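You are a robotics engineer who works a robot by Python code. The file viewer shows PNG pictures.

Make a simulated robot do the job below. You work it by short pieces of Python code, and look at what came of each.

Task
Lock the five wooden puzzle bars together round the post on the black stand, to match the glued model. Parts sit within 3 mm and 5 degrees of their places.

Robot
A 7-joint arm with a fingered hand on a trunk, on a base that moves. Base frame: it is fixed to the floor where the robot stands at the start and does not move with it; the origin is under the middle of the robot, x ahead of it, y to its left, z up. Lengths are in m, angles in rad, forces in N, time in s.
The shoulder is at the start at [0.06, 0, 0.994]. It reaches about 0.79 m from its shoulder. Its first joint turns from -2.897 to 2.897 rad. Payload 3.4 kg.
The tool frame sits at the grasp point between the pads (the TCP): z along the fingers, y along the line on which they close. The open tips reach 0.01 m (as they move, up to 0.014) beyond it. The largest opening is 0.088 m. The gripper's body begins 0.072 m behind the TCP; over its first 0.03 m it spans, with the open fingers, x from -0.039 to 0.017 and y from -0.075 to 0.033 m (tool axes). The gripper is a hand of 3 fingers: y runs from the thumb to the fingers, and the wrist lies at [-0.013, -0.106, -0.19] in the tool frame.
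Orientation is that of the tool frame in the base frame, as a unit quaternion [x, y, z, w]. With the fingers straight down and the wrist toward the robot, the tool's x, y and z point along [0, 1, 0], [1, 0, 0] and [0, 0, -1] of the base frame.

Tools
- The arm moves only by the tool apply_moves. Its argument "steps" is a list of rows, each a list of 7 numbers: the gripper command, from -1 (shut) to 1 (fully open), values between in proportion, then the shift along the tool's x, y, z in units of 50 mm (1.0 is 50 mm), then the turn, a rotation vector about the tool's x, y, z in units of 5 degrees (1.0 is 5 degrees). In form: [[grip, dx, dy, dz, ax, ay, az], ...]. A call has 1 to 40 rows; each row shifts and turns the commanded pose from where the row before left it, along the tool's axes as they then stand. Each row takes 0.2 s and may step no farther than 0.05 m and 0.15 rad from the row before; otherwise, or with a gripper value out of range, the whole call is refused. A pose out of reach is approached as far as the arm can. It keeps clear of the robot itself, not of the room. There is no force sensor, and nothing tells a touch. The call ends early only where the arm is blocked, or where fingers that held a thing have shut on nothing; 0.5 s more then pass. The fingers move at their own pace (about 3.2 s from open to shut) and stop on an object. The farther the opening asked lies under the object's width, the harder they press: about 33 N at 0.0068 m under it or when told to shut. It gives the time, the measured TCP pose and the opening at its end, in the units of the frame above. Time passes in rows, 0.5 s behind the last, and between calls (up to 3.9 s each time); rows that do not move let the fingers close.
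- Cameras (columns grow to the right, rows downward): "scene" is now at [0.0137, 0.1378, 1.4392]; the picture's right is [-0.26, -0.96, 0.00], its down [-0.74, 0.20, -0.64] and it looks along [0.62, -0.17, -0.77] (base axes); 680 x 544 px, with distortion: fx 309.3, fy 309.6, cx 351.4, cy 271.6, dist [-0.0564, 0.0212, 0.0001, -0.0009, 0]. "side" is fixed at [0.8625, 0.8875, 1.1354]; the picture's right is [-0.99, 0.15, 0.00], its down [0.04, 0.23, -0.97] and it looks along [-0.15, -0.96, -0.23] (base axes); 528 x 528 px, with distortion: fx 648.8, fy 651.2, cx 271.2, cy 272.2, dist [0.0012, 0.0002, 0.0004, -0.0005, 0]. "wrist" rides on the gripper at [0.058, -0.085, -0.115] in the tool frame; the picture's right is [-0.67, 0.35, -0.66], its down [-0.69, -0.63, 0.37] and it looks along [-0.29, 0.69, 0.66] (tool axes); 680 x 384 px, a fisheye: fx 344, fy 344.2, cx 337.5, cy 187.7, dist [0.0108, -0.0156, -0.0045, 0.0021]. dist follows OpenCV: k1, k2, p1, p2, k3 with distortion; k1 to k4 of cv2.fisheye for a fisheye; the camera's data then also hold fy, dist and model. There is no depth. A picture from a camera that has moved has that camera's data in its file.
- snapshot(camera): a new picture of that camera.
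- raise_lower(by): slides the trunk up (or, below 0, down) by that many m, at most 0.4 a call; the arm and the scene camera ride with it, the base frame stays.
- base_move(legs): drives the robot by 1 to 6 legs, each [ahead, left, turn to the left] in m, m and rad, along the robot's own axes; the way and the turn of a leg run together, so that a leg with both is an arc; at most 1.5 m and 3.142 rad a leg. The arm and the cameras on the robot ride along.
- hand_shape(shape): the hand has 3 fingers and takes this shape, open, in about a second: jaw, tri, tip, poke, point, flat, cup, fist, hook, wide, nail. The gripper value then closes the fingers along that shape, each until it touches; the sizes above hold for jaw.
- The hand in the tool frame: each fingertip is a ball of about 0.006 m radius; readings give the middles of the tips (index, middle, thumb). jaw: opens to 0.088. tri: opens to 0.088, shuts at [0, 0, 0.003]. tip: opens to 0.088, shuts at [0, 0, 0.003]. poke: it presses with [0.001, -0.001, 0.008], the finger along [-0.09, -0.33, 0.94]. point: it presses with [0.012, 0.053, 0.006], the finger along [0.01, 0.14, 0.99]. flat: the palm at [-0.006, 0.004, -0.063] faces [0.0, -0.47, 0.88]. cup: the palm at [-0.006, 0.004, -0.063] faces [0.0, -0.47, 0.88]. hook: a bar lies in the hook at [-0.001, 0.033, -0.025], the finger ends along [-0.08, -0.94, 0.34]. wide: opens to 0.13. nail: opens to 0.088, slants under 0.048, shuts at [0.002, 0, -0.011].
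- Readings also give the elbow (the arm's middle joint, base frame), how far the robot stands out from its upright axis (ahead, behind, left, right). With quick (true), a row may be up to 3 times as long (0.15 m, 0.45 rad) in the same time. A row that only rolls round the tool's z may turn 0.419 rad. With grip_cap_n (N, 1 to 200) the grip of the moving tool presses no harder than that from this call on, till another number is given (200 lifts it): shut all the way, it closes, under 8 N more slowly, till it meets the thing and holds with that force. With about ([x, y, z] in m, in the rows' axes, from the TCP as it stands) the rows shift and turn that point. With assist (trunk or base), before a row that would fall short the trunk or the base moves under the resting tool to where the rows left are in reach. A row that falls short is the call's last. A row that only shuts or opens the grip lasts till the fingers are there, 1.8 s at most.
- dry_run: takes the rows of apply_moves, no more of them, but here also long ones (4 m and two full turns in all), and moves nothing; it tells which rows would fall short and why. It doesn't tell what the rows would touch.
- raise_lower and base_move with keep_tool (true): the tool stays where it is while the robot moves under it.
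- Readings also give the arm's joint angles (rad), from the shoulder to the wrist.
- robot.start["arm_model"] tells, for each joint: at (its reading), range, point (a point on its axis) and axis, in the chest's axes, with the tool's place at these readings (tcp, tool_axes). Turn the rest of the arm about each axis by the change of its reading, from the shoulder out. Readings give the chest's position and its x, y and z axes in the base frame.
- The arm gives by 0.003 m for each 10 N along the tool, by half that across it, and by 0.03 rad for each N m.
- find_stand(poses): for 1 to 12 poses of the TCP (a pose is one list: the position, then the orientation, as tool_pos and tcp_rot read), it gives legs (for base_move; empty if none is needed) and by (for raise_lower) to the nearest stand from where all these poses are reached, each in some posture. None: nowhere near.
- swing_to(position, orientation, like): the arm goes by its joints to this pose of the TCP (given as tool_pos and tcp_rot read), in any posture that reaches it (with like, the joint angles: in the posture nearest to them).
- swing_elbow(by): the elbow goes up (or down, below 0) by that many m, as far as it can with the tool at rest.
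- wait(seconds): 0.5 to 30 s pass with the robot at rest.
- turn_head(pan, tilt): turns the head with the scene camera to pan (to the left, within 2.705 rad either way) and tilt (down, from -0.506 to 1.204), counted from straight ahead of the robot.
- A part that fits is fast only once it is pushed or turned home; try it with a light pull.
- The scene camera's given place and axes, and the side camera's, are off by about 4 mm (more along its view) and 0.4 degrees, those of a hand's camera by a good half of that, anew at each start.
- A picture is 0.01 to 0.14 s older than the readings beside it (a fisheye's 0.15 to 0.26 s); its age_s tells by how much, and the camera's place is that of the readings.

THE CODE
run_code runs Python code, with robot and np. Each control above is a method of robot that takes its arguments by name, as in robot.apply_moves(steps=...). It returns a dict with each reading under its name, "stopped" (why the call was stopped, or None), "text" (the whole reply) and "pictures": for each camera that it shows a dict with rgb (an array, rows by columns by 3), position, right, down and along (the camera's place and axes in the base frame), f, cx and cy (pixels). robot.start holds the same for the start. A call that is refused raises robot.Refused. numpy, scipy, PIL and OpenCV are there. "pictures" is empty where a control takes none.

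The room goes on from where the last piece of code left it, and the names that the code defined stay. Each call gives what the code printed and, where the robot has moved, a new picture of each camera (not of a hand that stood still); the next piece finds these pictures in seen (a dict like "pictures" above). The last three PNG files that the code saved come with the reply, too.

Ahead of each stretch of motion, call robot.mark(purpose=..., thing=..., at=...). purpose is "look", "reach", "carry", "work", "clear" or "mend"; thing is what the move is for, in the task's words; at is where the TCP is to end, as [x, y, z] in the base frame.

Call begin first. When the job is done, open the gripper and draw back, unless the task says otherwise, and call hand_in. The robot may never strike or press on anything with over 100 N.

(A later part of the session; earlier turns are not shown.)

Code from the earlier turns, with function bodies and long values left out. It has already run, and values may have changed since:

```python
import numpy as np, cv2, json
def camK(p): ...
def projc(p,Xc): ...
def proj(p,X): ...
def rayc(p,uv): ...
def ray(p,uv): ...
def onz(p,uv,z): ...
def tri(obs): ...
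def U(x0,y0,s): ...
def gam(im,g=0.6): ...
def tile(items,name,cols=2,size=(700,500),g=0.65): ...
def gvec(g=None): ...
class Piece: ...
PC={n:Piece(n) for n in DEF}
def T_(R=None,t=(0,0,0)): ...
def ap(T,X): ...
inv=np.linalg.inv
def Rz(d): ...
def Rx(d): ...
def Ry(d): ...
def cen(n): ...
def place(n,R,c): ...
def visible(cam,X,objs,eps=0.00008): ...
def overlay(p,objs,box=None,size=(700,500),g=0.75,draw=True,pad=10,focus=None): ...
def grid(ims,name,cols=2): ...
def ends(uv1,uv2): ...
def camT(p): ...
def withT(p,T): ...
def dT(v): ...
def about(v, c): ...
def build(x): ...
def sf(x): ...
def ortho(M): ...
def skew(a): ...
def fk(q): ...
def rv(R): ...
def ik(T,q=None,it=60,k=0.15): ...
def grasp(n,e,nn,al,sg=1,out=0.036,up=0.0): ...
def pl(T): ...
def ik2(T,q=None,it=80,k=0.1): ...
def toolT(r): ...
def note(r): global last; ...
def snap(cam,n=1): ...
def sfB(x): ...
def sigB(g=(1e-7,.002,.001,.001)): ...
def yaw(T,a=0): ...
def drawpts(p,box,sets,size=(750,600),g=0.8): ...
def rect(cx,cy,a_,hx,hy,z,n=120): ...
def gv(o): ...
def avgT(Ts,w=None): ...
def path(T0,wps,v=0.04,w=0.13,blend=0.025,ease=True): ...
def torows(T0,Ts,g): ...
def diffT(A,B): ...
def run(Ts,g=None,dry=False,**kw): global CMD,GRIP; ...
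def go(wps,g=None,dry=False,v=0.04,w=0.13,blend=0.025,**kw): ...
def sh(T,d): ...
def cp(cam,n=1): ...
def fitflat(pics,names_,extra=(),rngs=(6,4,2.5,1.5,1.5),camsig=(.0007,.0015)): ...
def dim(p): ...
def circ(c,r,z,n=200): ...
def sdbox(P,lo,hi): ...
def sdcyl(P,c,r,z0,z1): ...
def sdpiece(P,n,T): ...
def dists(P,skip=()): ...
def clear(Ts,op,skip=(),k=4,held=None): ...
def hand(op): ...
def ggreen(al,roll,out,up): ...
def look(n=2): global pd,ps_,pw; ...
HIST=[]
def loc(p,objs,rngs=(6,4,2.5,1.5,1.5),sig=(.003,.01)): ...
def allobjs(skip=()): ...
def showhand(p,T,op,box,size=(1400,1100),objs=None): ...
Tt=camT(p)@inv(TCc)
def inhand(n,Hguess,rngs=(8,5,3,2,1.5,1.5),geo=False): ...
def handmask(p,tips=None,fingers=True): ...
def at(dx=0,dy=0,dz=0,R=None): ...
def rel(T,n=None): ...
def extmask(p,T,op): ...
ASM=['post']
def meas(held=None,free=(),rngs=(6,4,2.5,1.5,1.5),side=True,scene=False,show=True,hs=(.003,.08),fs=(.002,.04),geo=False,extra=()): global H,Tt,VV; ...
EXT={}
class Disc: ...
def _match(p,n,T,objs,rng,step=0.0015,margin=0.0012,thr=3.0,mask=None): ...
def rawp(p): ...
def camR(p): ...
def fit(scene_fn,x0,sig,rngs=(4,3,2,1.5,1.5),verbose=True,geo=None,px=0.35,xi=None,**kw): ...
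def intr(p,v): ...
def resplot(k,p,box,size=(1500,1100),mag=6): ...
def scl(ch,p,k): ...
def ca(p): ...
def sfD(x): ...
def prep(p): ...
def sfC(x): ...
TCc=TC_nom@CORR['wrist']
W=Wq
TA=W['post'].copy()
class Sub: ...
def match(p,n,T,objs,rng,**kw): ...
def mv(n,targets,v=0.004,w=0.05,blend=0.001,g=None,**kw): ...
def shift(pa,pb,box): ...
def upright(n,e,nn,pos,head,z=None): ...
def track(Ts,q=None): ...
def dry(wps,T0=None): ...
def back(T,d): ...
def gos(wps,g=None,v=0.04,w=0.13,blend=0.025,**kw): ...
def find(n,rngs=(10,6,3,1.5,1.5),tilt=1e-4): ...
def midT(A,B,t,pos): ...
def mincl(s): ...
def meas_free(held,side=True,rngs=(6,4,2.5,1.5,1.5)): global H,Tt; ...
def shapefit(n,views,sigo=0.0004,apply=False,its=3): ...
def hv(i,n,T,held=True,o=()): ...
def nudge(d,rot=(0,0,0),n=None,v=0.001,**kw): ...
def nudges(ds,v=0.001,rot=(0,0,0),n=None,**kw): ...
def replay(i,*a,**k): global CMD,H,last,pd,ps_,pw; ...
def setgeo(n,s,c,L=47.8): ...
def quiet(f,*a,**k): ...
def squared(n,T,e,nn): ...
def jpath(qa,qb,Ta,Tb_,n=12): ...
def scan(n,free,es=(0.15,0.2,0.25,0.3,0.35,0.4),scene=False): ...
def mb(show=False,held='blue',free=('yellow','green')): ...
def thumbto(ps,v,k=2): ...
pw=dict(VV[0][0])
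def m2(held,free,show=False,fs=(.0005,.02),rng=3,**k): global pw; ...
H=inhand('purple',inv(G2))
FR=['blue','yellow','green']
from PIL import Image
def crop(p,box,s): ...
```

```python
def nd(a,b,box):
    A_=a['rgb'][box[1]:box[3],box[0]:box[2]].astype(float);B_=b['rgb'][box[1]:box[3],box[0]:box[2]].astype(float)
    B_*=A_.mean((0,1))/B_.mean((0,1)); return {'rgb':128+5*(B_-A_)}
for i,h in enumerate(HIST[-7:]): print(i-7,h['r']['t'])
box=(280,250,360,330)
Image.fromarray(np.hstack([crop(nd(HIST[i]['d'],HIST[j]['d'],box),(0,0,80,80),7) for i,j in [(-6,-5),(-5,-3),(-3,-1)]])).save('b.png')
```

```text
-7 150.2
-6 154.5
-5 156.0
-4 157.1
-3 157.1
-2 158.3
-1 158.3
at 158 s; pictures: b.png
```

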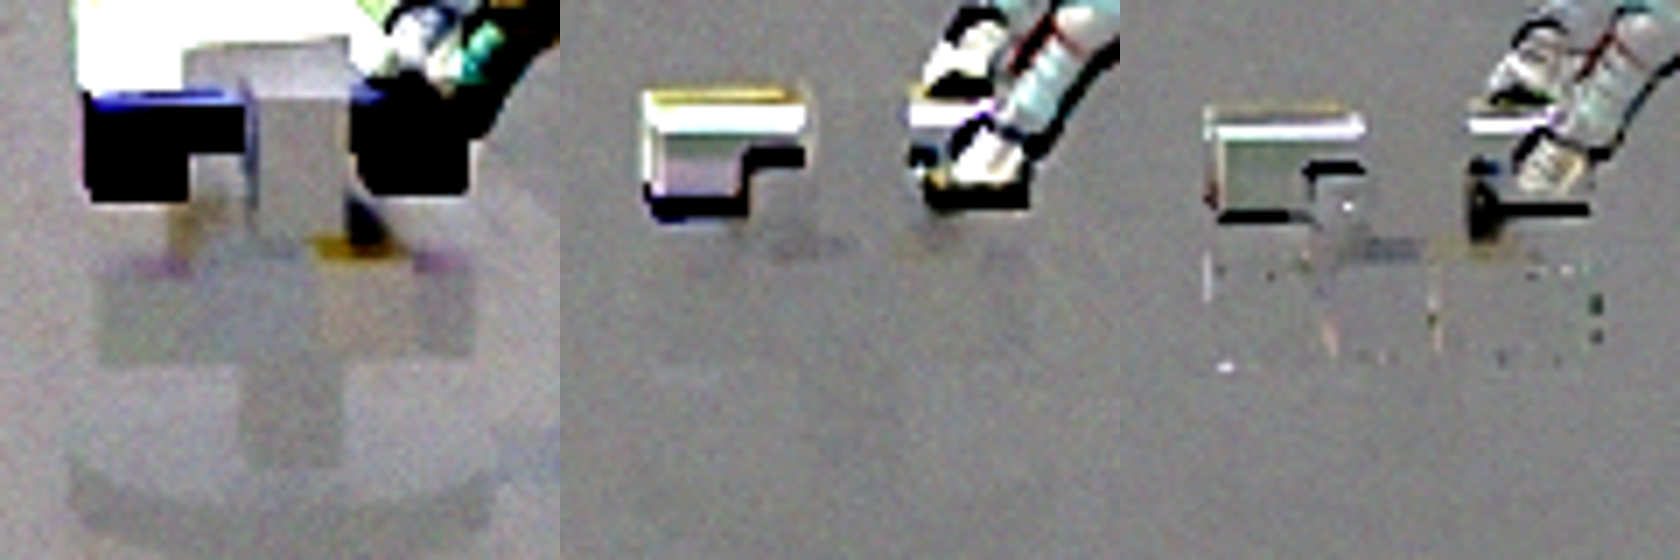

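```python
def sidefit(h,n,W0,ax=(1,2,3),fixed=None):
    q=withT(h['d'],camT(h['d'])@EXT.get('side',np.eye(4))); q['mask']=extmask(q,camT(h['w'])@inv(TCc),h['r']['finger_gap']+0.002)
    A=TA[:3,:3]; c=ap(W0,cen(n))
    f=lambda x:[(q,[(n,about(np.r_[A@x[:3],A@x[3:]],c)@W0)]+[(m,W[m],False) for m in ASM if m!=n])]
    sig=[(.003 if i<3 else .05) if i in ax else 1e-6 for i in range(6)]
    x,sg=fit(f,np.zeros(6),sig,rngs=(3,2,1.5,1.5)); T=f(x)[0][1][0][1]; print(n,*rel(T,n)); return T
sidefit(HIST[-5],'purple',at(16.86,.94,15.22))
sidefit(HIST[-3],'purple',at(16.26,-.2,10.84))
sidefit(HIST[-1],'purple',at(15.5,-.07,9.5));
for i in (-5,-3,-1):
    pw_=pw; pw=HIST[i]['w']; pw['mask']=handmask(pw); pw['mask_purple']=handmask(pw,fingers=False); Hx=inhand('purple',H,rngs=(4,3,2,1.5,1.5)); D=inv(H)@Hx
    print(i,((ap(D,cen('purple'))-cen('purple'))*1000).round(2),np.degrees(rv(D[:3,:3])).round(2)); pw=pw_
```

```text
fit: 0/purple n67 0.05
purple [16.86 -0.04 15.17] [-0.2  0.  -0. ]
fit: 0/purple n67 0.08
purple [16.26 -0.4  10.93] [ 0.01 -0.   -0.  ]
fit: 0/purple n68 0.06
purple [15.5  -0.38  9.66] [ 0.14 -0.   -0.  ]
fit: 0/purple n208 0.14
in-hand change (tool axes) mm [0.   0.78 0.97] deg [-0.49  0.15  0.28] sd [0.05 0.12 0.17] [0.09 0.17 0.14]
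tips on piece [[14.7, -30.8, 3.5], [15.3, -43.4, -3.0], [-15.6, -35.8, 1.2]]
-5 [ 0.81  0.52 -0.78] [ 0.15 -0.26 -0.5 ]
fit: 0/purple n176 0.12
in-hand change (tool axes) mm [0.03 0.68 0.83] deg [-0.62 -0.02  0.34] sd [0.05 0.14 0.2 ] [0.1  0.18 0.16]
tips on piece [[14.9, -30.7, 3.2], [15.5, -43.3, -3.3], [-15.4, -35.8, 1.0]]
-3 [ 0.7   0.47 -0.65] [-0.02 -0.32 -0.63]
fit: 0/purple n181 0.12
in-hand change (tool axes) mm [-0.06  0.18  0.26] deg [-0.01  0.17 -0.17] sd [0.05 0.12 0.17] [0.1  0.17 0.16]
tips on piece [[15.0, -30.5, 3.0], [15.5, -43.1, -3.5], [-15.4, -35.2, 0.7]]
-1 [ 0.19  0.09 -0.24] [ 0.17 -0.11  0.14]
at 158 s; pictures: a.png
```

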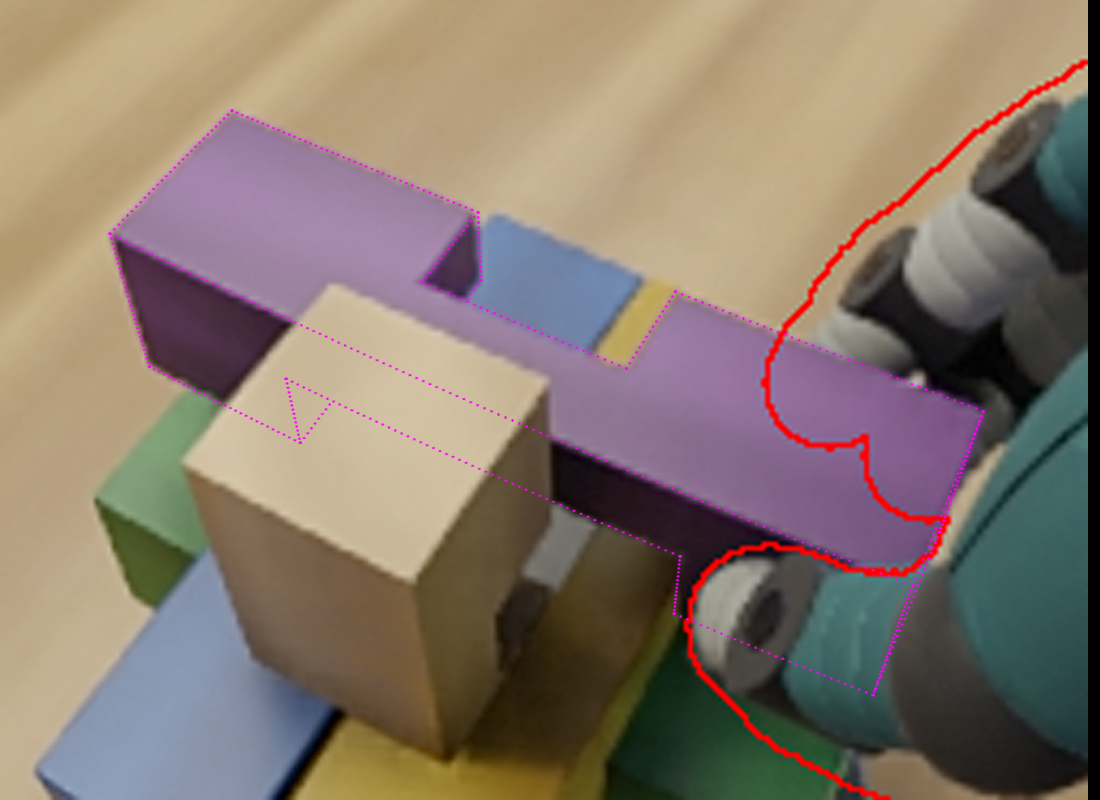

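```python
nudges([(0,1.0,0.5)],v=.0006)
look(); meas('purple',FR,fs=(.0003,.01),show=False); sidefit(HIST[-1],'purple',W['purple']); sidefit(HIST[-1],'green',W['green']);
```

```text
t 160.2 pos [0.5696, -0.2117, 0.8688] gap 0.0163 q [0.302, -0.148, -0.152, 2.4, -1.354, 0.449, 2.532] stopped None
  rows 4 read-cmd [ 2.1 -1.3  0.2] [-0.11  0.02 -0.17]
fit: 0/purple n177 0.13, 0/blue n118 0.18, 0/yellow n161 0.17, 0/green n88 0.10, 0/post n150 0.13, 1/purple n70 0.10, 1/blue n42 0.26, 1/yellow n39 0.13, 1/green n84 0.14, 1/post n62 0.09
cam adj(model axes) [-0.34  1.04 -0.89] [ 0.06 -0.13  0.15] | tool-cmd [-1.05  2.43 -0.23] [ 0.04 -0.17 -0.27]
  purple [14.6   1.57  9.85] [-0.2  -0.25  0.59]
  blue [ 0.01  0.06 -0.42] [-0.86  2.1  -1.74]
  yellow [-0.03  0.14 -1.37] [-0.63  2.53 -0.04]
  green [ 0.09  0.4  -0.46] [-0.1   1.81 -0.36]
  slip (piece axes) [ 0.08  0.05 -0.3 ] [-0.07 -0.12  0.25]
fit: 0/purple n69 0.05
purple [14.6   1.57  9.93] [ 0.13 -0.26  0.59]
fit: 0/green n85 0.07
green [ 0.09  0.25 -0.4 ] [ 0.21  1.81 -0.36]
at 160 s; pictures: scene, wrist, side
```

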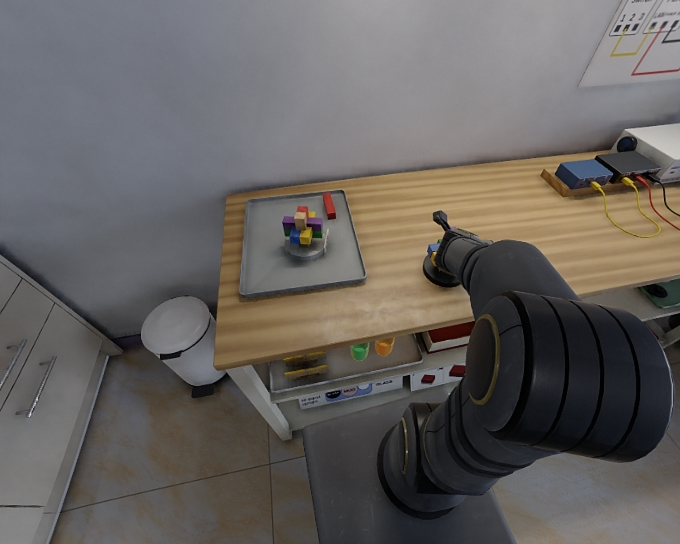

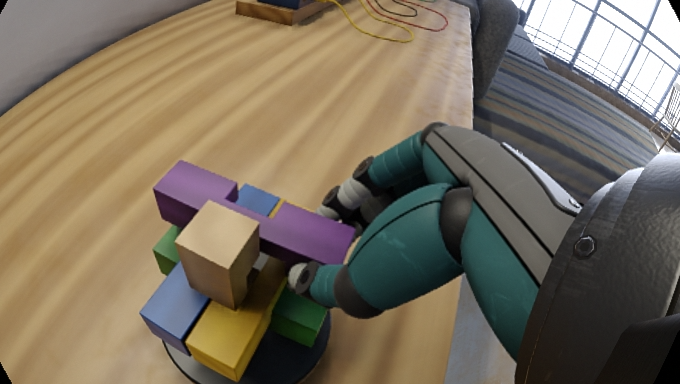

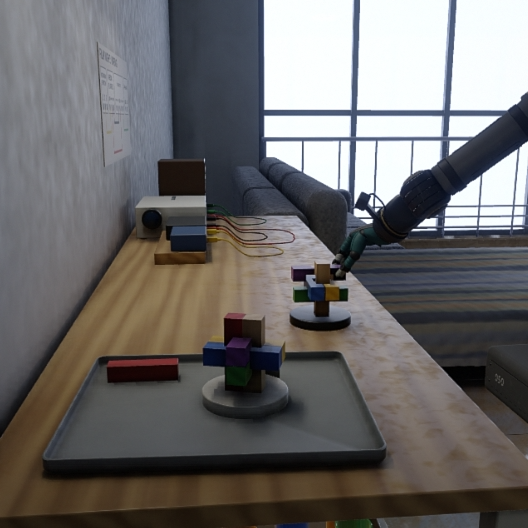

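```python
def atr(n,d,r=(0,0,0)): return TA@about(np.r_[np.array(d)/1000,np.radians(r)],cen(n))
mv('purple',[atr('purple',(15,1.7,9.0),(-2.5,0,0)),atr('purple',(15,0.8,9.0),(-2.5,0,0))],v=.0015,w=.025,blend=.0003)
look(); meas('purple',FR,fs=(.0003,.01),show=False); sidefit(HIST[-1],'purple',W['purple']); sidefit(HIST[-1],'green',W['green']);
```

```text
t 161.3 pos [0.5688, -0.2094, 0.8698] gap 0.0163 q [0.288, -0.141, -0.157, 2.372, -1.241, 0.483, 2.414] stopped None
  rows 5 read-cmd [1.9 1.  0.5] [ 0.17 -0.05 -0.27]
fit: 0/purple n171 0.12, 0/blue n117 0.23, 0/yellow n164 0.16, 0/green n105 0.09, 0/post n147 0.16, 1/purple n68 0.20, 1/blue n42 0.28, 1/yellow n39 0.16, 1/green n84 0.13, 1/post n60 0.10
cam adj(model axes) [-0.48  1.96  0.28] [ 0.08 -0.12  0.2 ] | tool-cmd [-1.35  2.5  -0.63] [ 0.21  0.09 -0.03]
  purple [14.51  0.93  8.75] [-2.33  0.3   0.28]
  blue [-0.08  0.02 -0.33] [-0.91  2.19 -1.63]
  yellow [-0.1   0.2  -1.76] [-0.72  2.91  0.11]
  green [ 0.04  0.36 -0.44] [-0.07  1.76 -0.25]
  slip (piece axes) [ 0.01  0.05 -0.05] [0.   0.03 0.04]
fit: 0/purple n69 0.08
purple [14.51  0.11  8.97] [-1.98  0.3   0.28]
fit: 0/green n85 0.06
green [ 0.04  0.21 -0.37] [ 0.33  1.76 -0.24]
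at 161 s; pictures: scene, wrist, side
```

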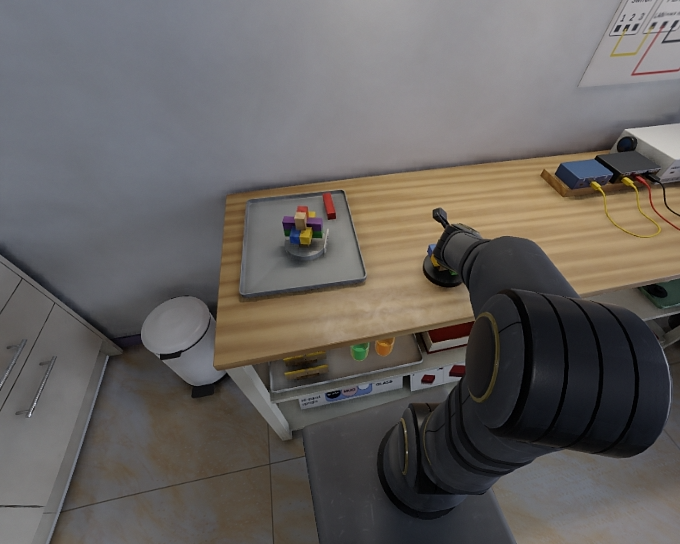

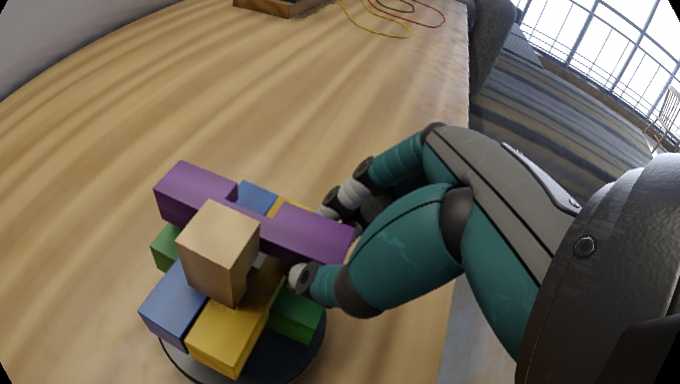

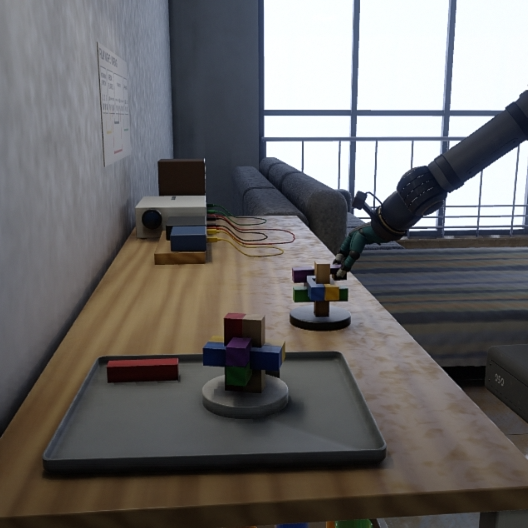

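```python
mv('purple',[atr('purple',(14.8,0.75,7.0),(-1,0,0)),atr('purple',(14.8,0.8,4.0),(0,0,0))],v=.0015,w=.02,blend=.0005)
look(); meas('purple',FR,fs=(.0003,.01),show=False); sidefit(HIST[-1],'purple',W['purple']); sidefit(HIST[-1],'green',W['green']);
```

```text
t 163.0 pos [0.5678, -0.2107, 0.8619] gap 0.0163 q [0.307, -0.134, -0.145, 2.412, -1.401, 0.45, 2.597] stopped None
  rows 7 read-cmd [ 1.2 -0.3 -1.1] [-0.05  0.03 -0.13]
fit: 0/purple n143 0.13, 0/blue n117 0.23, 0/yellow n163 0.16, 0/green n86 0.09, 0/post n151 0.11, 1/purple n61 0.23, 1/blue n40 0.32, 1/yellow n39 0.07, 1/green n84 0.13, 1/post n60 0.09
cam adj(model axes) [-0.53  1.1  -0.38] [-0.11  0.    0.19] | tool-cmd [-1.31  2.37 -1.03] [ 0.04 -0.07  0.17]
  purple [14.45  0.94  3.93] [-0.05 -0.29  0.14]
  blue [-0.04 -0.25 -0.45] [-1.05  2.16 -0.71]
  yellow [ 0.07  0.37 -1.11] [-0.65  2.15  0.41]
  green [ 0.05  0.56 -0.41] [-0.19  1.78 -0.11]
  slip (piece axes) [-0.27  0.3   0.53] [ 0.12 -0.12 -0.05]
fit: 0/purple n58 0.05
purple [14.45  0.07  4.2 ] [ 0.21 -0.29  0.14]
fit: 0/green n84 0.08
green [ 0.05  0.39 -0.38] [ 0.18  1.78 -0.1 ]
at 163 s; pictures: scene, wrist, side
```

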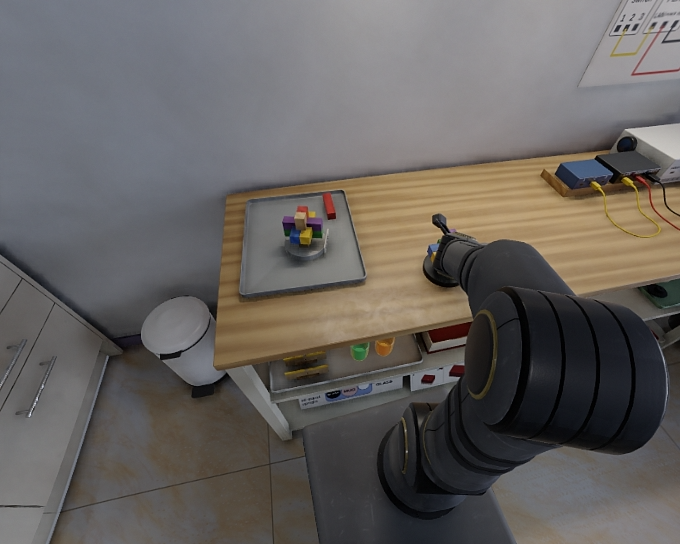

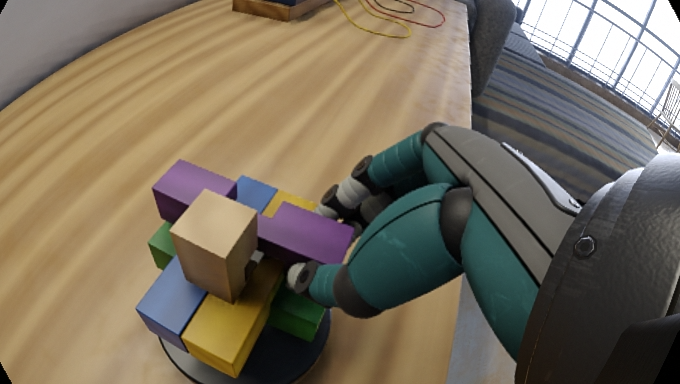

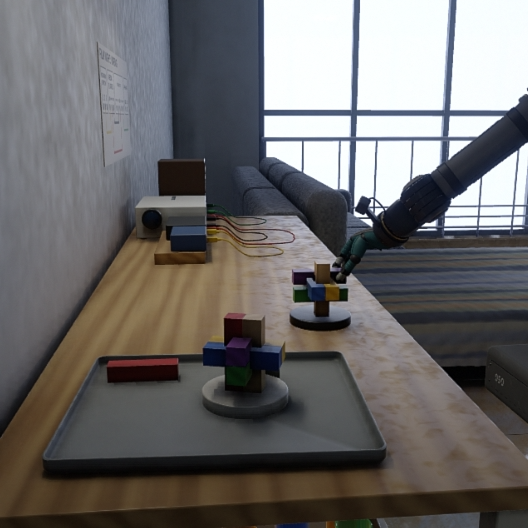

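```python
mv('purple',[atr('purple',(14.3,0.7,0.0),(0,0,0))],v=.002,w=.02)
look(4); meas('purple',FR,fs=(.0003,.01),show=True); sidefit(HIST[-1],'purple',W['purple']); sidefit(HIST[-1],'post',W['post']);
for n in ['post','purple','green','yellow','blue']: print(n, (PC[n].bx@gvec()*1000).round(1).tolist())
```

```text
t 164.1 pos [0.5678, -0.2113, 0.8586] gap 0.0163 q [0.309, -0.126, -0.147, 2.414, -1.414, 0.442, 2.615] stopped None
  rows 4 read-cmd [ 1.4 -1.1 -0.4] [ 0.1  -0.17  0.15]
fit: 0/purple n136 0.11, 0/blue n121 0.19, 0/yellow n166 0.18, 0/green n77 0.11, 0/post n145 0.12, 1/purple n56 0.17, 1/blue n39 0.42, 1/yellow n39 0.13, 1/green n84 0.16, 1/post n54 0.10
cam adj(model axes) [-0.43  1.41 -0.38] [-0.18 -0.27  0.04] | tool-cmd [-1.62  2.58 -0.49] [ 0.05 -0.2   0.25]
  purple [13.72  0.99  0.59] [-0.04 -0.34  0.48]
  blue [-0.1  -0.31 -0.34] [-1.34  2.38 -0.16]
  yellow [-0.02  0.36 -0.78] [-0.61  1.94  0.79]
  green [-0.07  0.55 -0.4 ] [-0.27  1.8  -0.11]
  slip (piece axes) [-0.22  0.09  0.06] [-0.04 -0.21  0.4 ]
fit: 0/purple n58 0.08
purple [13.72  0.51  0.62] [ 0.39 -0.34  0.48]
fit: 0/post n54 0.06
post [ 0.   -0.18 -0.08] [ 0. -0. -0.]
post [[[-23.8, -11.8, -47.8], [-12.2, -0.2, -24.2]], [[-23.8, -11.8, -24.2], [-12.2, -0.2, -12.2]], [[-23.8, -11.8, -12.2], [-12.2, -0.2, -11.8]], [[-23.8, -11.8, -11.8], [-12.2, -0.2, 11.8]], [[-23.8, -11.8, 11.8], [-12.2, -0.2, 12.2]], [[-23.8, -11.8, 12.2], [-12.2, -0.2, 24.2]], [[-23.8, -11.8, 24.2], [-12.2, -0.2, 47.8]], [[-23.8, -0.2, -47.8], [-12.2, 11.8, -24.2]], [[-23.8, -0.2, -24.2], [-12.2, 11.8, -12.2]], [[-23.8, -0.2, 12.2], [-12.2, 11.8, 24.2]], [[-23.8, -0.2, 24.2], [-12.2, 11.8, 47.8]], [[-12.2, -11.8, -47.8], [-0.2, -0.2, -24.2]], [[-12.2, -11.8, -11.8], [-0.2, -0.2, 11.8]], [[-12.2, -11.8, 24.2], [-0.2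, -0.2, 47.8]], [[-12.2, -0.2, -47.8], [-0.2, 11.8, -24.2]], [[-12.2, -0.2, 24.2], [-0.2, 11.8, 47.8]]]
purple [[[-11.7, -47.7, 0.3], [-0.3, -24.3, 12.3]], [[-11.7, -47.7, 12.3], [-0.3, -24.3, 23.7]], [[-11.7, -24.3, 12.3], [-0.3, -12.3, 23.7]], [[-11.7, -12.3, 12.3], [-0.3, 12.3, 23.7]], [[-11.7, 12.3, 12.3], [-0.3, 24.3, 23.7]], [[-11.7, 24.3, 0.3], [-0.3, 47.7, 12.3]], [[-11.7, 24.3, 12.3], [-0.3, 47.7, 23.7]], [[-0.3, -47.7, 0.3], [11.7, -24.3, 12.3]], [[-0.3, -47.7, 12.3], [11.7, -24.3, 23.7]], [[-0.3, -24.3, 12.3], [11.7, -12.3, 23.7]], [[-0.3, 12.3, 12.3], [11.7, 24.3, 23.7]], [[-0.3, 24.3, 0.3], [11.7, 47.7, 12.3]], [[-0.3, 24.3, 12.3], [11.7, 47.7, 23.7]]]
green [[[-11.8, -47.8, -23.8], [-0.2, -24.2, -12.2]], [[-11.8, -47.8, -12.2], [-0.2, -24.2, -0.2]], [[-11.8, -24.2, -23.8], [-0.2, -12.2, -12.2]], [[-11.8, -12.2, -23.8], [-0.2, 12.2, -12.2]], [[-11.8, 12.2, -23.8], [-0.2, 24.2, -12.2]], [[-11.8, 24.2, -23.8], [-0.2, 47.8, -12.2]], [[-11.8, 24.2, -12.2], [-0.2, 47.8, -0.2]], [[-0.2, -47.8, -23.8], [0.2, -24.2, -12.2]], [[-0.2, -47.8, -12.2], [0.2, -24.2, -0.2]], [[-0.2, -24.2, -23.8], [0.2, -12.2, -12.2]], [[-0.2, 12.2, -23.8], [0.2, 24.2, -12.2]], [[-0.2, 24.2, -23.8], [0.2, 47.8, -12.2]], [[-0.2, 24.2, -12.2], [0.2, 47.8, -0.2]], [[0.2, -47.8, -23.8], [11.8, -24.2, -12.2]], [[0.2, -47.8, -12.2], [11.8, -24.2, -0.2]], [[0.2, -24.2, -23.8], [11.8, -12.2, -12.2]], [[0.2, -24.2, -12.2], [11.8, -12.2, -0.2]], [[0.2, 12.2, -23.8], [11.8, 24.2, -12.2]], [[0.2, 24.2, -23.8], [11.8, 47.8, -12.2]], [[0.2, 24.2, -12.2], [11.8, 47.8, -0.2]]]
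yellow [[[-47.6, -23.6, -11.6], [-24.4, -12.4, 0.4]], [[-47.6, -23.6, 0.4], [-24.4, -12.4, 11.6]], [[-47.6, -12.4, -11.6], [-24.4, -0.4, 0.4]], [[-47.6, -12.4, 0.4], [-24.4, -0.4, 11.6]], [[-24.4, -23.6, -11.6], [-0.4, -12.4, 0.4]], [[-24.4, -23.6, 0.4], [-0.4, -12.4, 11.6]], [[-0.4, -23.6, 0.4], [12.4, -12.4, 11.6]], [[12.4, -23.6, -11.6], [24.4, -12.4, 0.4]], [[12.4, -23.6, 0.4], [24.4, -12.4, 11.6]], [[24.4, -23.6, -11.6], [47.6, -12.4, 0.4]], [[24.4, -23.6, 0.4], [47.6, -12.4, 11.6]], [[24.4, -12.4, -11.6], [47.6, -0.4, 0.4]], [[24.4, -12.4, 0.4], [47.6, -0.4, 11.6]]]
blue [[[-47.6, 0.4, -11.6], [-0.4, 12.4, 11.6]], [[-47.6, 12.4, -11.6], [-0.4, 23.6, 11.6]], [[-0.4, 12.4, -11.6], [24.4, 23.6, 11.6]], [[24.4, 0.4, -11.6], [47.6, 12.4, 11.6]], [[24.4, 12.4, -11.6], [47.6, 23.6, 11.6]]]
at 164 s; pictures: scene, wrist, side, a.png
```

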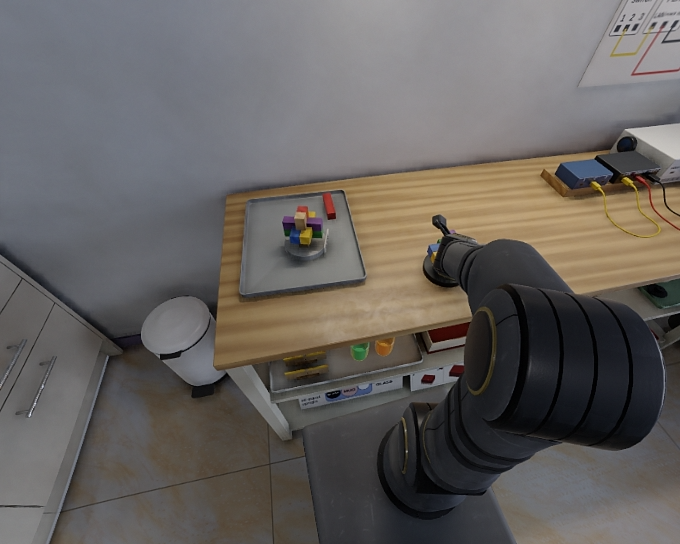

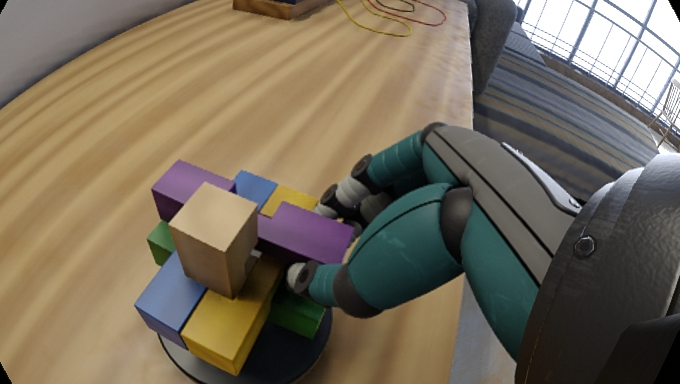

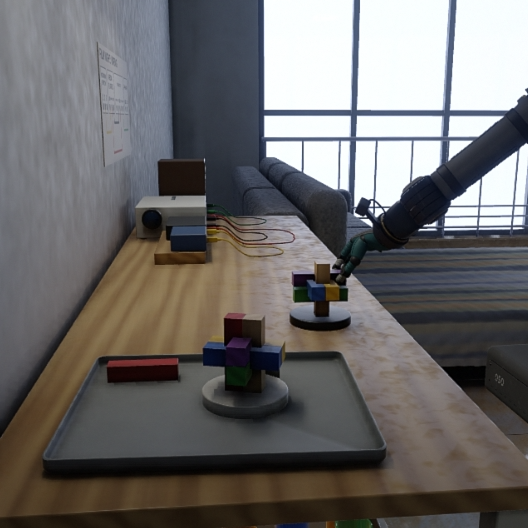

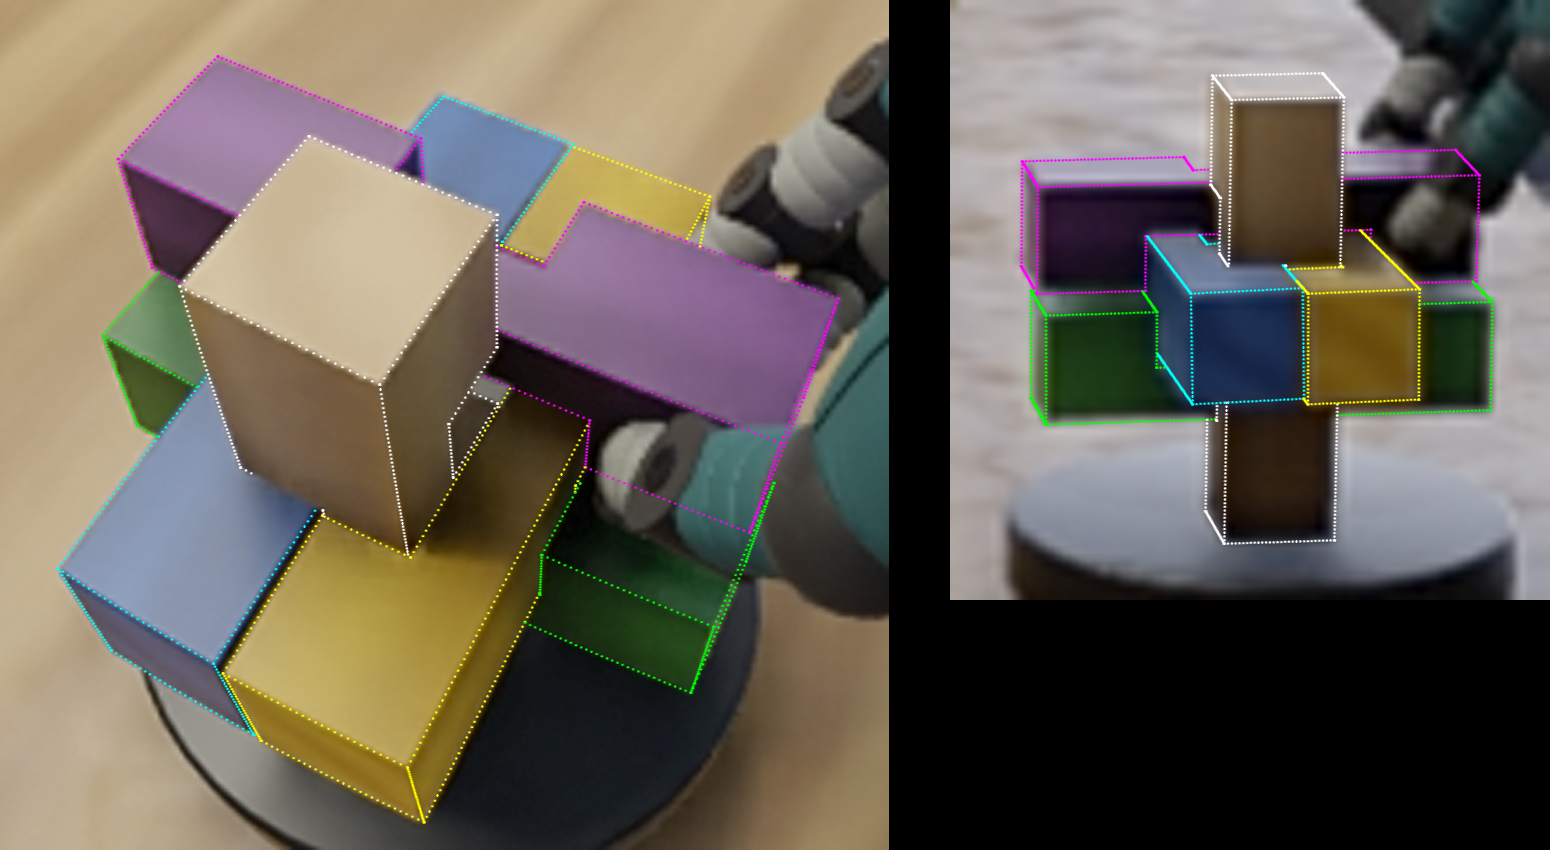

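```python
def M(show=False):
    look(3); meas('purple',FR,fs=(.0003,.01),show=show); sidefit(HIST[-1],'purple',W['purple'])
mv('purple',[atr('purple',(12.9,0.7,0.0),(0,0,0.1))],v=.001,w=.02); M()
```

```text
t 164.9 pos [0.5671, -0.2093, 0.8584] gap 0.0163 q [0.305, -0.126, -0.141, 2.419, -1.415, 0.452, 2.63] stopped None
  rows 3 read-cmd [ 1.  -0.2  0. ] [-0.21 -0.12  0.06]
fit: 0/purple n145 0.10, 0/blue n122 0.20, 0/yellow n169 0.17, 0/green n80 0.11, 0/post n146 0.12, 1/purple n61 0.25, 1/blue n39 0.44, 1/yellow n39 0.15, 1/green n84 0.12, 1/post n53 0.10
cam adj(model axes) [ 0.07  1.02 -0.51] [-0.01 -0.02  0.22] | tool-cmd [-0.85  2.59 -0.77] [ 0.07 -0.26  0.22]
  purple [13.97  0.9  -0.26] [ 0.65 -0.23  0.02]
  blue [-0.06 -0.32 -0.34] [-1.41  2.45 -0.01]
  yellow [ 0.03  0.39 -0.78] [-0.71  1.99  0.93]
  green [ 0.    0.5  -0.42] [-0.17  1.79 -0.05]
  slip (piece axes) [0.3  0.2  0.02] [ 0.63 -0.17 -0.05]
fit: 0/purple n53 0.07
purple [13.97 -0.53 -0.41] [ 1.5  -0.23  0.02]
at 165 s; pictures: scene, wrist, side
```

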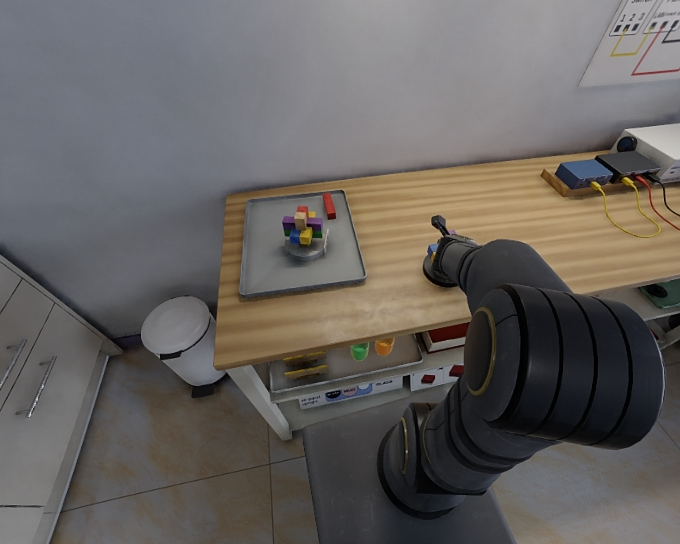

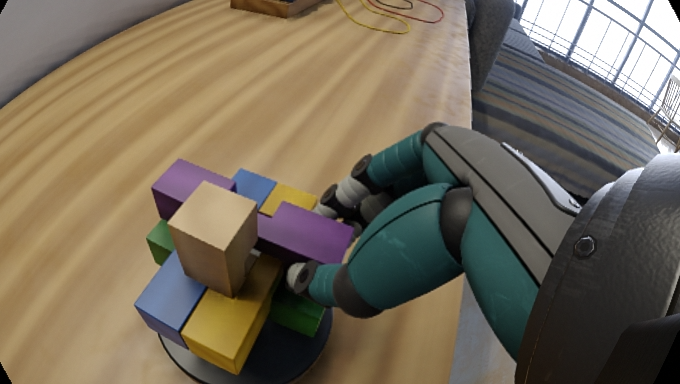

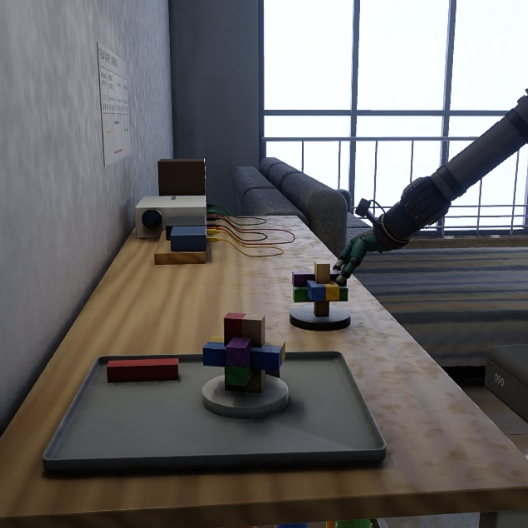

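```python
r=note(robot.wait(seconds=0.5)); M(True)
```

```text
t 165.4 pos [0.5671, -0.2092, 0.8584] gap 0.0163 q [0.305, -0.126, -0.141, 2.419, -1.415, 0.452, 2.63] stopped None
fit: 0/purple n134 0.11, 0/blue n122 0.18, 0/yellow n167 0.18, 0/green n76 0.11, 0/post n141 0.12, 1/purple n60 0.34, 1/blue n39 0.44, 1/yellow n39 0.12, 1/green n84 0.12, 1/post n55 0.10
cam adj(model axes) [-0.92  0.9  -0.62] [ 0.01 -0.03  0.14] | tool-cmd [-1.86  2.35 -0.91] [ 0.09 -0.26  0.12]
  purple [12.85  0.58 -0.19] [ 0.5  -0.06 -0.19]
  blue [-0.06 -0.38 -0.28] [-1.41  2.41 -0.1 ]
  yellow [ 0.02  0.29 -0.84] [-0.48  1.93  0.67]
  green [ 0.02  0.51 -0.41] [-0.2   1.77 -0.11]
  slip (piece axes) [-0.18 -0.08  0.19] [-0.17  0.16 -0.11]
fit: 0/purple n63 0.07
purple [12.85 -0.37  0.19] [ 0.81 -0.06 -0.19]
at 165 s; pictures: scene, wrist, side, a.png
```

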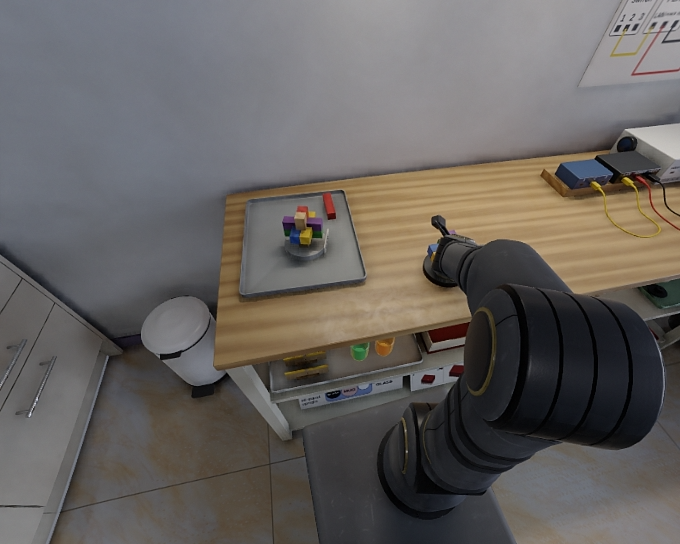

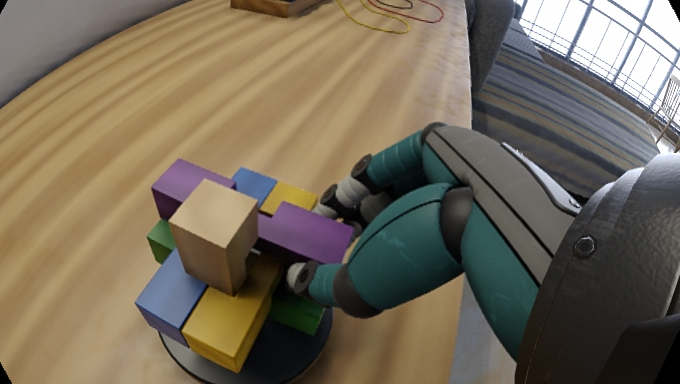

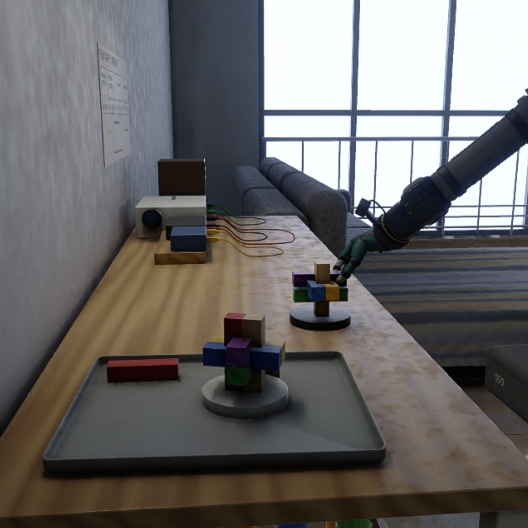

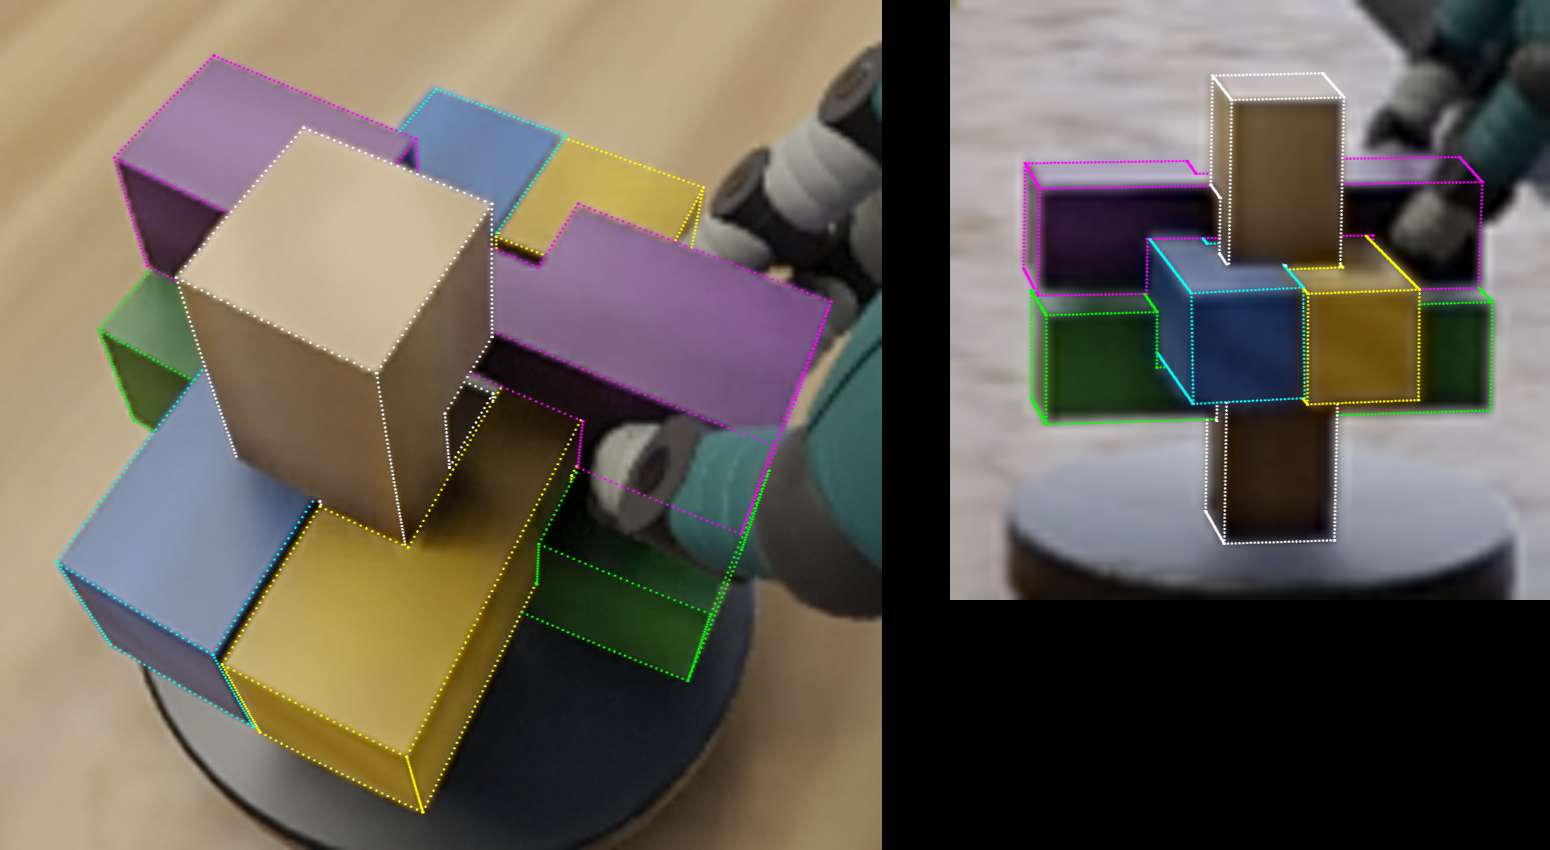

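```python
nudges([(-3.0,0.1,0.1)],v=.001,rot=(-0.3,0,0),n='purple'); M()
```

```text
t 166.9 pos [0.5675, -0.2076, 0.8586] gap 0.0163 q [0.3, -0.129, -0.138, 2.416, -1.386, 0.463, 2.602] stopped None
  rows 6 read-cmd [ 1.1 -1.5 -0.1] [-0.1  -0.07  0.1 ]
fit: 0/purple n131 0.09, 0/blue n133 0.17, 0/yellow n159 0.16, 0/green n78 0.14, 0/post n137 0.12, 1/purple n60 0.34, 1/blue n39 0.41, 1/yellow n39 0.11, 1/green n84 0.12, 1/post n56 0.10
cam adj(model axes) [-1.23  0.99 -0.34] [0.13 0.01 0.12] | tool-cmd [-1.14  2.32 -0.68] [ 0.11 -0.16  0.15]
  purple [10.85  0.79 -0.22] [ 0.42 -0.14  0.01]
  blue [-0.11 -0.42 -0.26] [-1.5   2.45 -0.08]
  yellow [ 0.    0.22 -0.8 ] [-0.65  1.95  0.57]
  green [-0.01  0.45 -0.41] [-0.14  1.7  -0.11]
  slip (piece axes) [ 0.3   0.14 -0.38] [ 0.19 -0.17  0.18]
fit: 0/purple n63 0.16
purple [10.85  0.08  0.26] [ 0.19 -0.14  0.01]
at 167 s; pictures: scene, wrist, side
```

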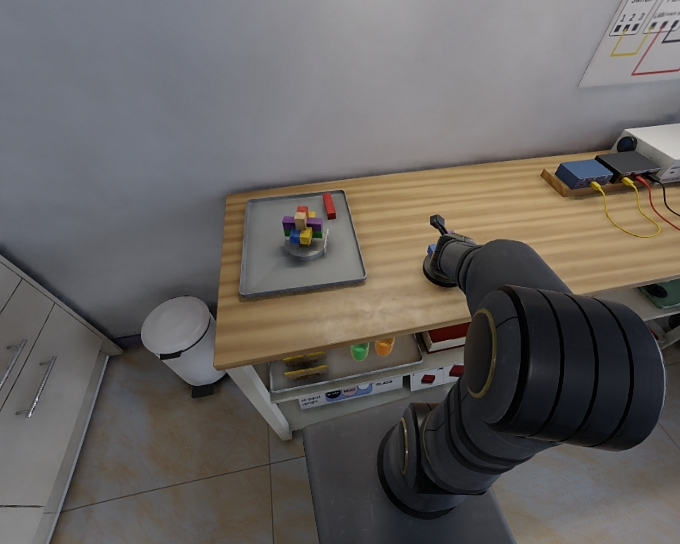

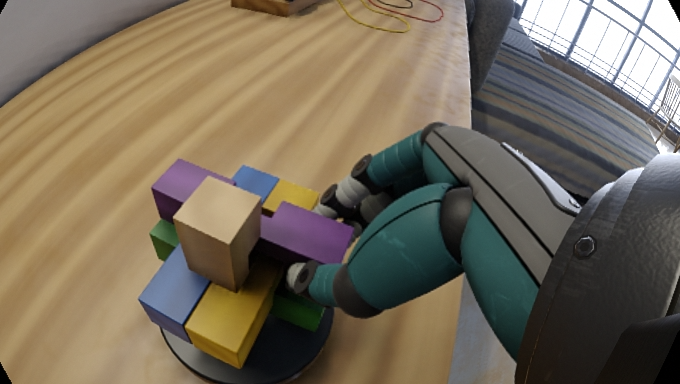

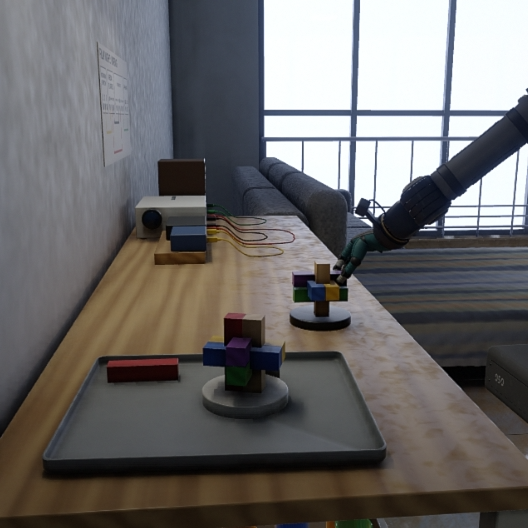

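```python
nudges([(-4.0,-0.1,0.0)],v=.0015,n='purple'); M()
```

```text
t 168.1 pos [0.5666, -0.2024, 0.8588] gap 0.0163 q [0.293, -0.136, -0.129, 2.423, -1.381, 0.473, 2.608] stopped None
  rows 5 read-cmd [ 0.1 -0.3  0.1] [-0.1  -0.07  0.1 ]
fit: 0/purple n117 0.13, 0/blue n130 0.17, 0/yellow n148 0.16, 0/green n65 0.13, 0/post n138 0.11, 1/purple n61 0.27, 1/blue n39 0.42, 1/yellow n38 0.12, 1/green n83 0.10, 1/post n54 0.11
cam adj(model axes) [ 0.29  0.22 -0.25] [-0.02 -0.03  0.14] | tool-cmd [-0.57  2.08 -0.78] [-0.09 -0.16  0.16]
  purple [ 7.67  0.54 -0.28] [ 0.1   0.26 -0.72]
  blue [-0.09 -0.39 -0.27] [-1.41  2.4  -0.24]
  yellow [-0.04  0.24 -0.74] [-0.61  2.03  0.53]
  green [-0.    0.43 -0.39] [-0.1   1.75 -0.18]
  slip (piece axes) [0.25 0.1  0.17] [-0.12  0.39 -0.73]
fit: 0/purple n57 0.08
purple [ 7.67 -0.77 -0.02] [ 0.3   0.26 -0.72]
at 168 s; pictures: scene, wrist, side
```

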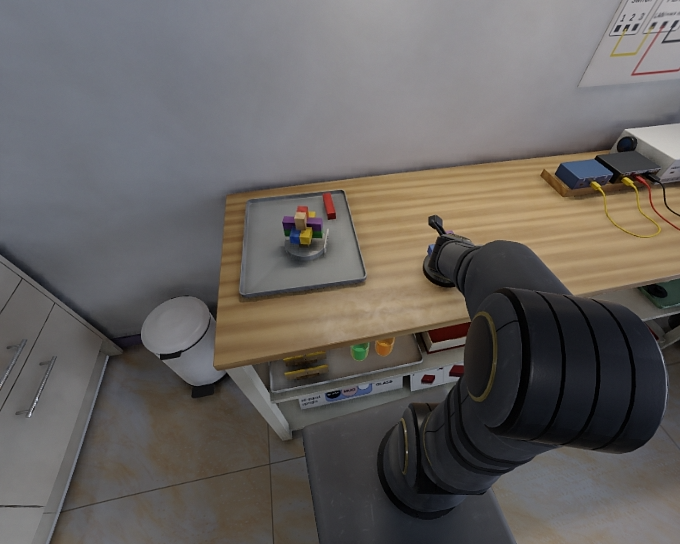

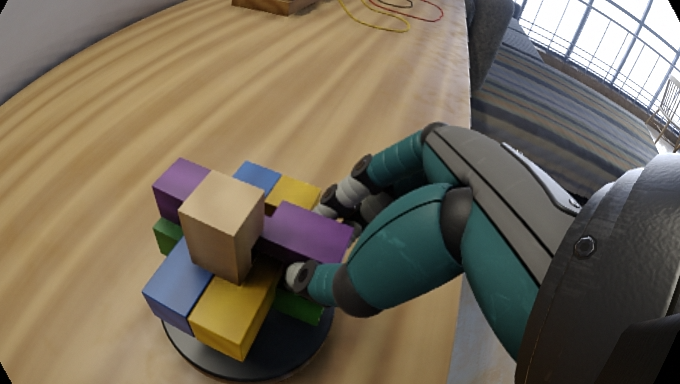

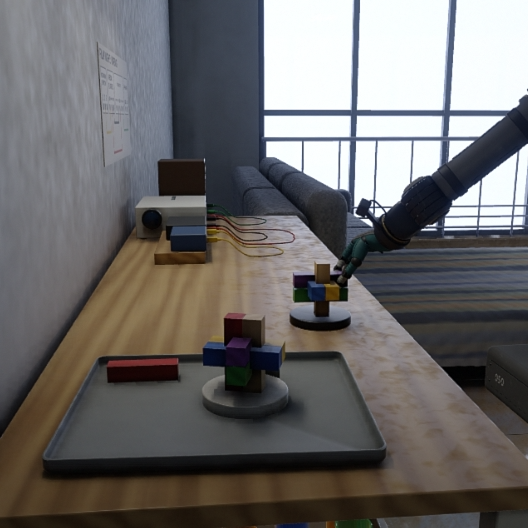

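```python
nudges([(-5.0,0.5,0.2)],v=.0015,rot=(0,0,0.5),n='purple'); M(); print(clear(Tt,last['finger_gap']+.003,skip=('purple',)))
```

```text
t 169.3 pos [0.5685, -0.1992, 0.8588] gap 0.0163 q [0.286, -0.14, -0.122, 2.428, -1.381, 0.478, 2.613] stopped None
  rows 6 read-cmd [ 1.3 -1.7 -0.1] [-0.2   0.05 -0.08]
fit: 0/purple n122 0.10, 0/blue n130 0.21, 0/yellow n152 0.16, 0/green n62 0.14, 0/post n140 0.12, 1/purple n56 0.09, 1/blue n39 0.27, 1/yellow n38 0.09, 1/green n78 0.17, 1/post n62 0.10
cam adj(model axes) [ 0.55  1.03 -0.23] [ 0.    0.02 -0.12] | tool-cmd [-0.27  1.85 -1.3 ] [-0.06 -0.14 -0.2 ]
  purple [ 3.15  0.7  -0.48] [ 0.23  0.22 -0.47]
  blue [ 0.01 -0.36 -0.47] [-1.29  2.34 -0.57]
  yellow [ 0.01  0.31 -0.78] [-0.55  2.03  0.02]
  green [ 0.03  0.55 -0.47] [-0.14  1.75 -0.28]
  slip (piece axes) [-0.06 -0.11  0.11] [ 0.11 -0.05  0.11]
fit: 0/purple n55 0.06
purple [ 3.15  0.13 -0.49] [ 0.53  0.23 -0.47]
index-yellow 2.4 middle-green 3.4 thumb-post 15.3 index-blue 24.6
at 169 s; pictures: scene, wrist, side
```

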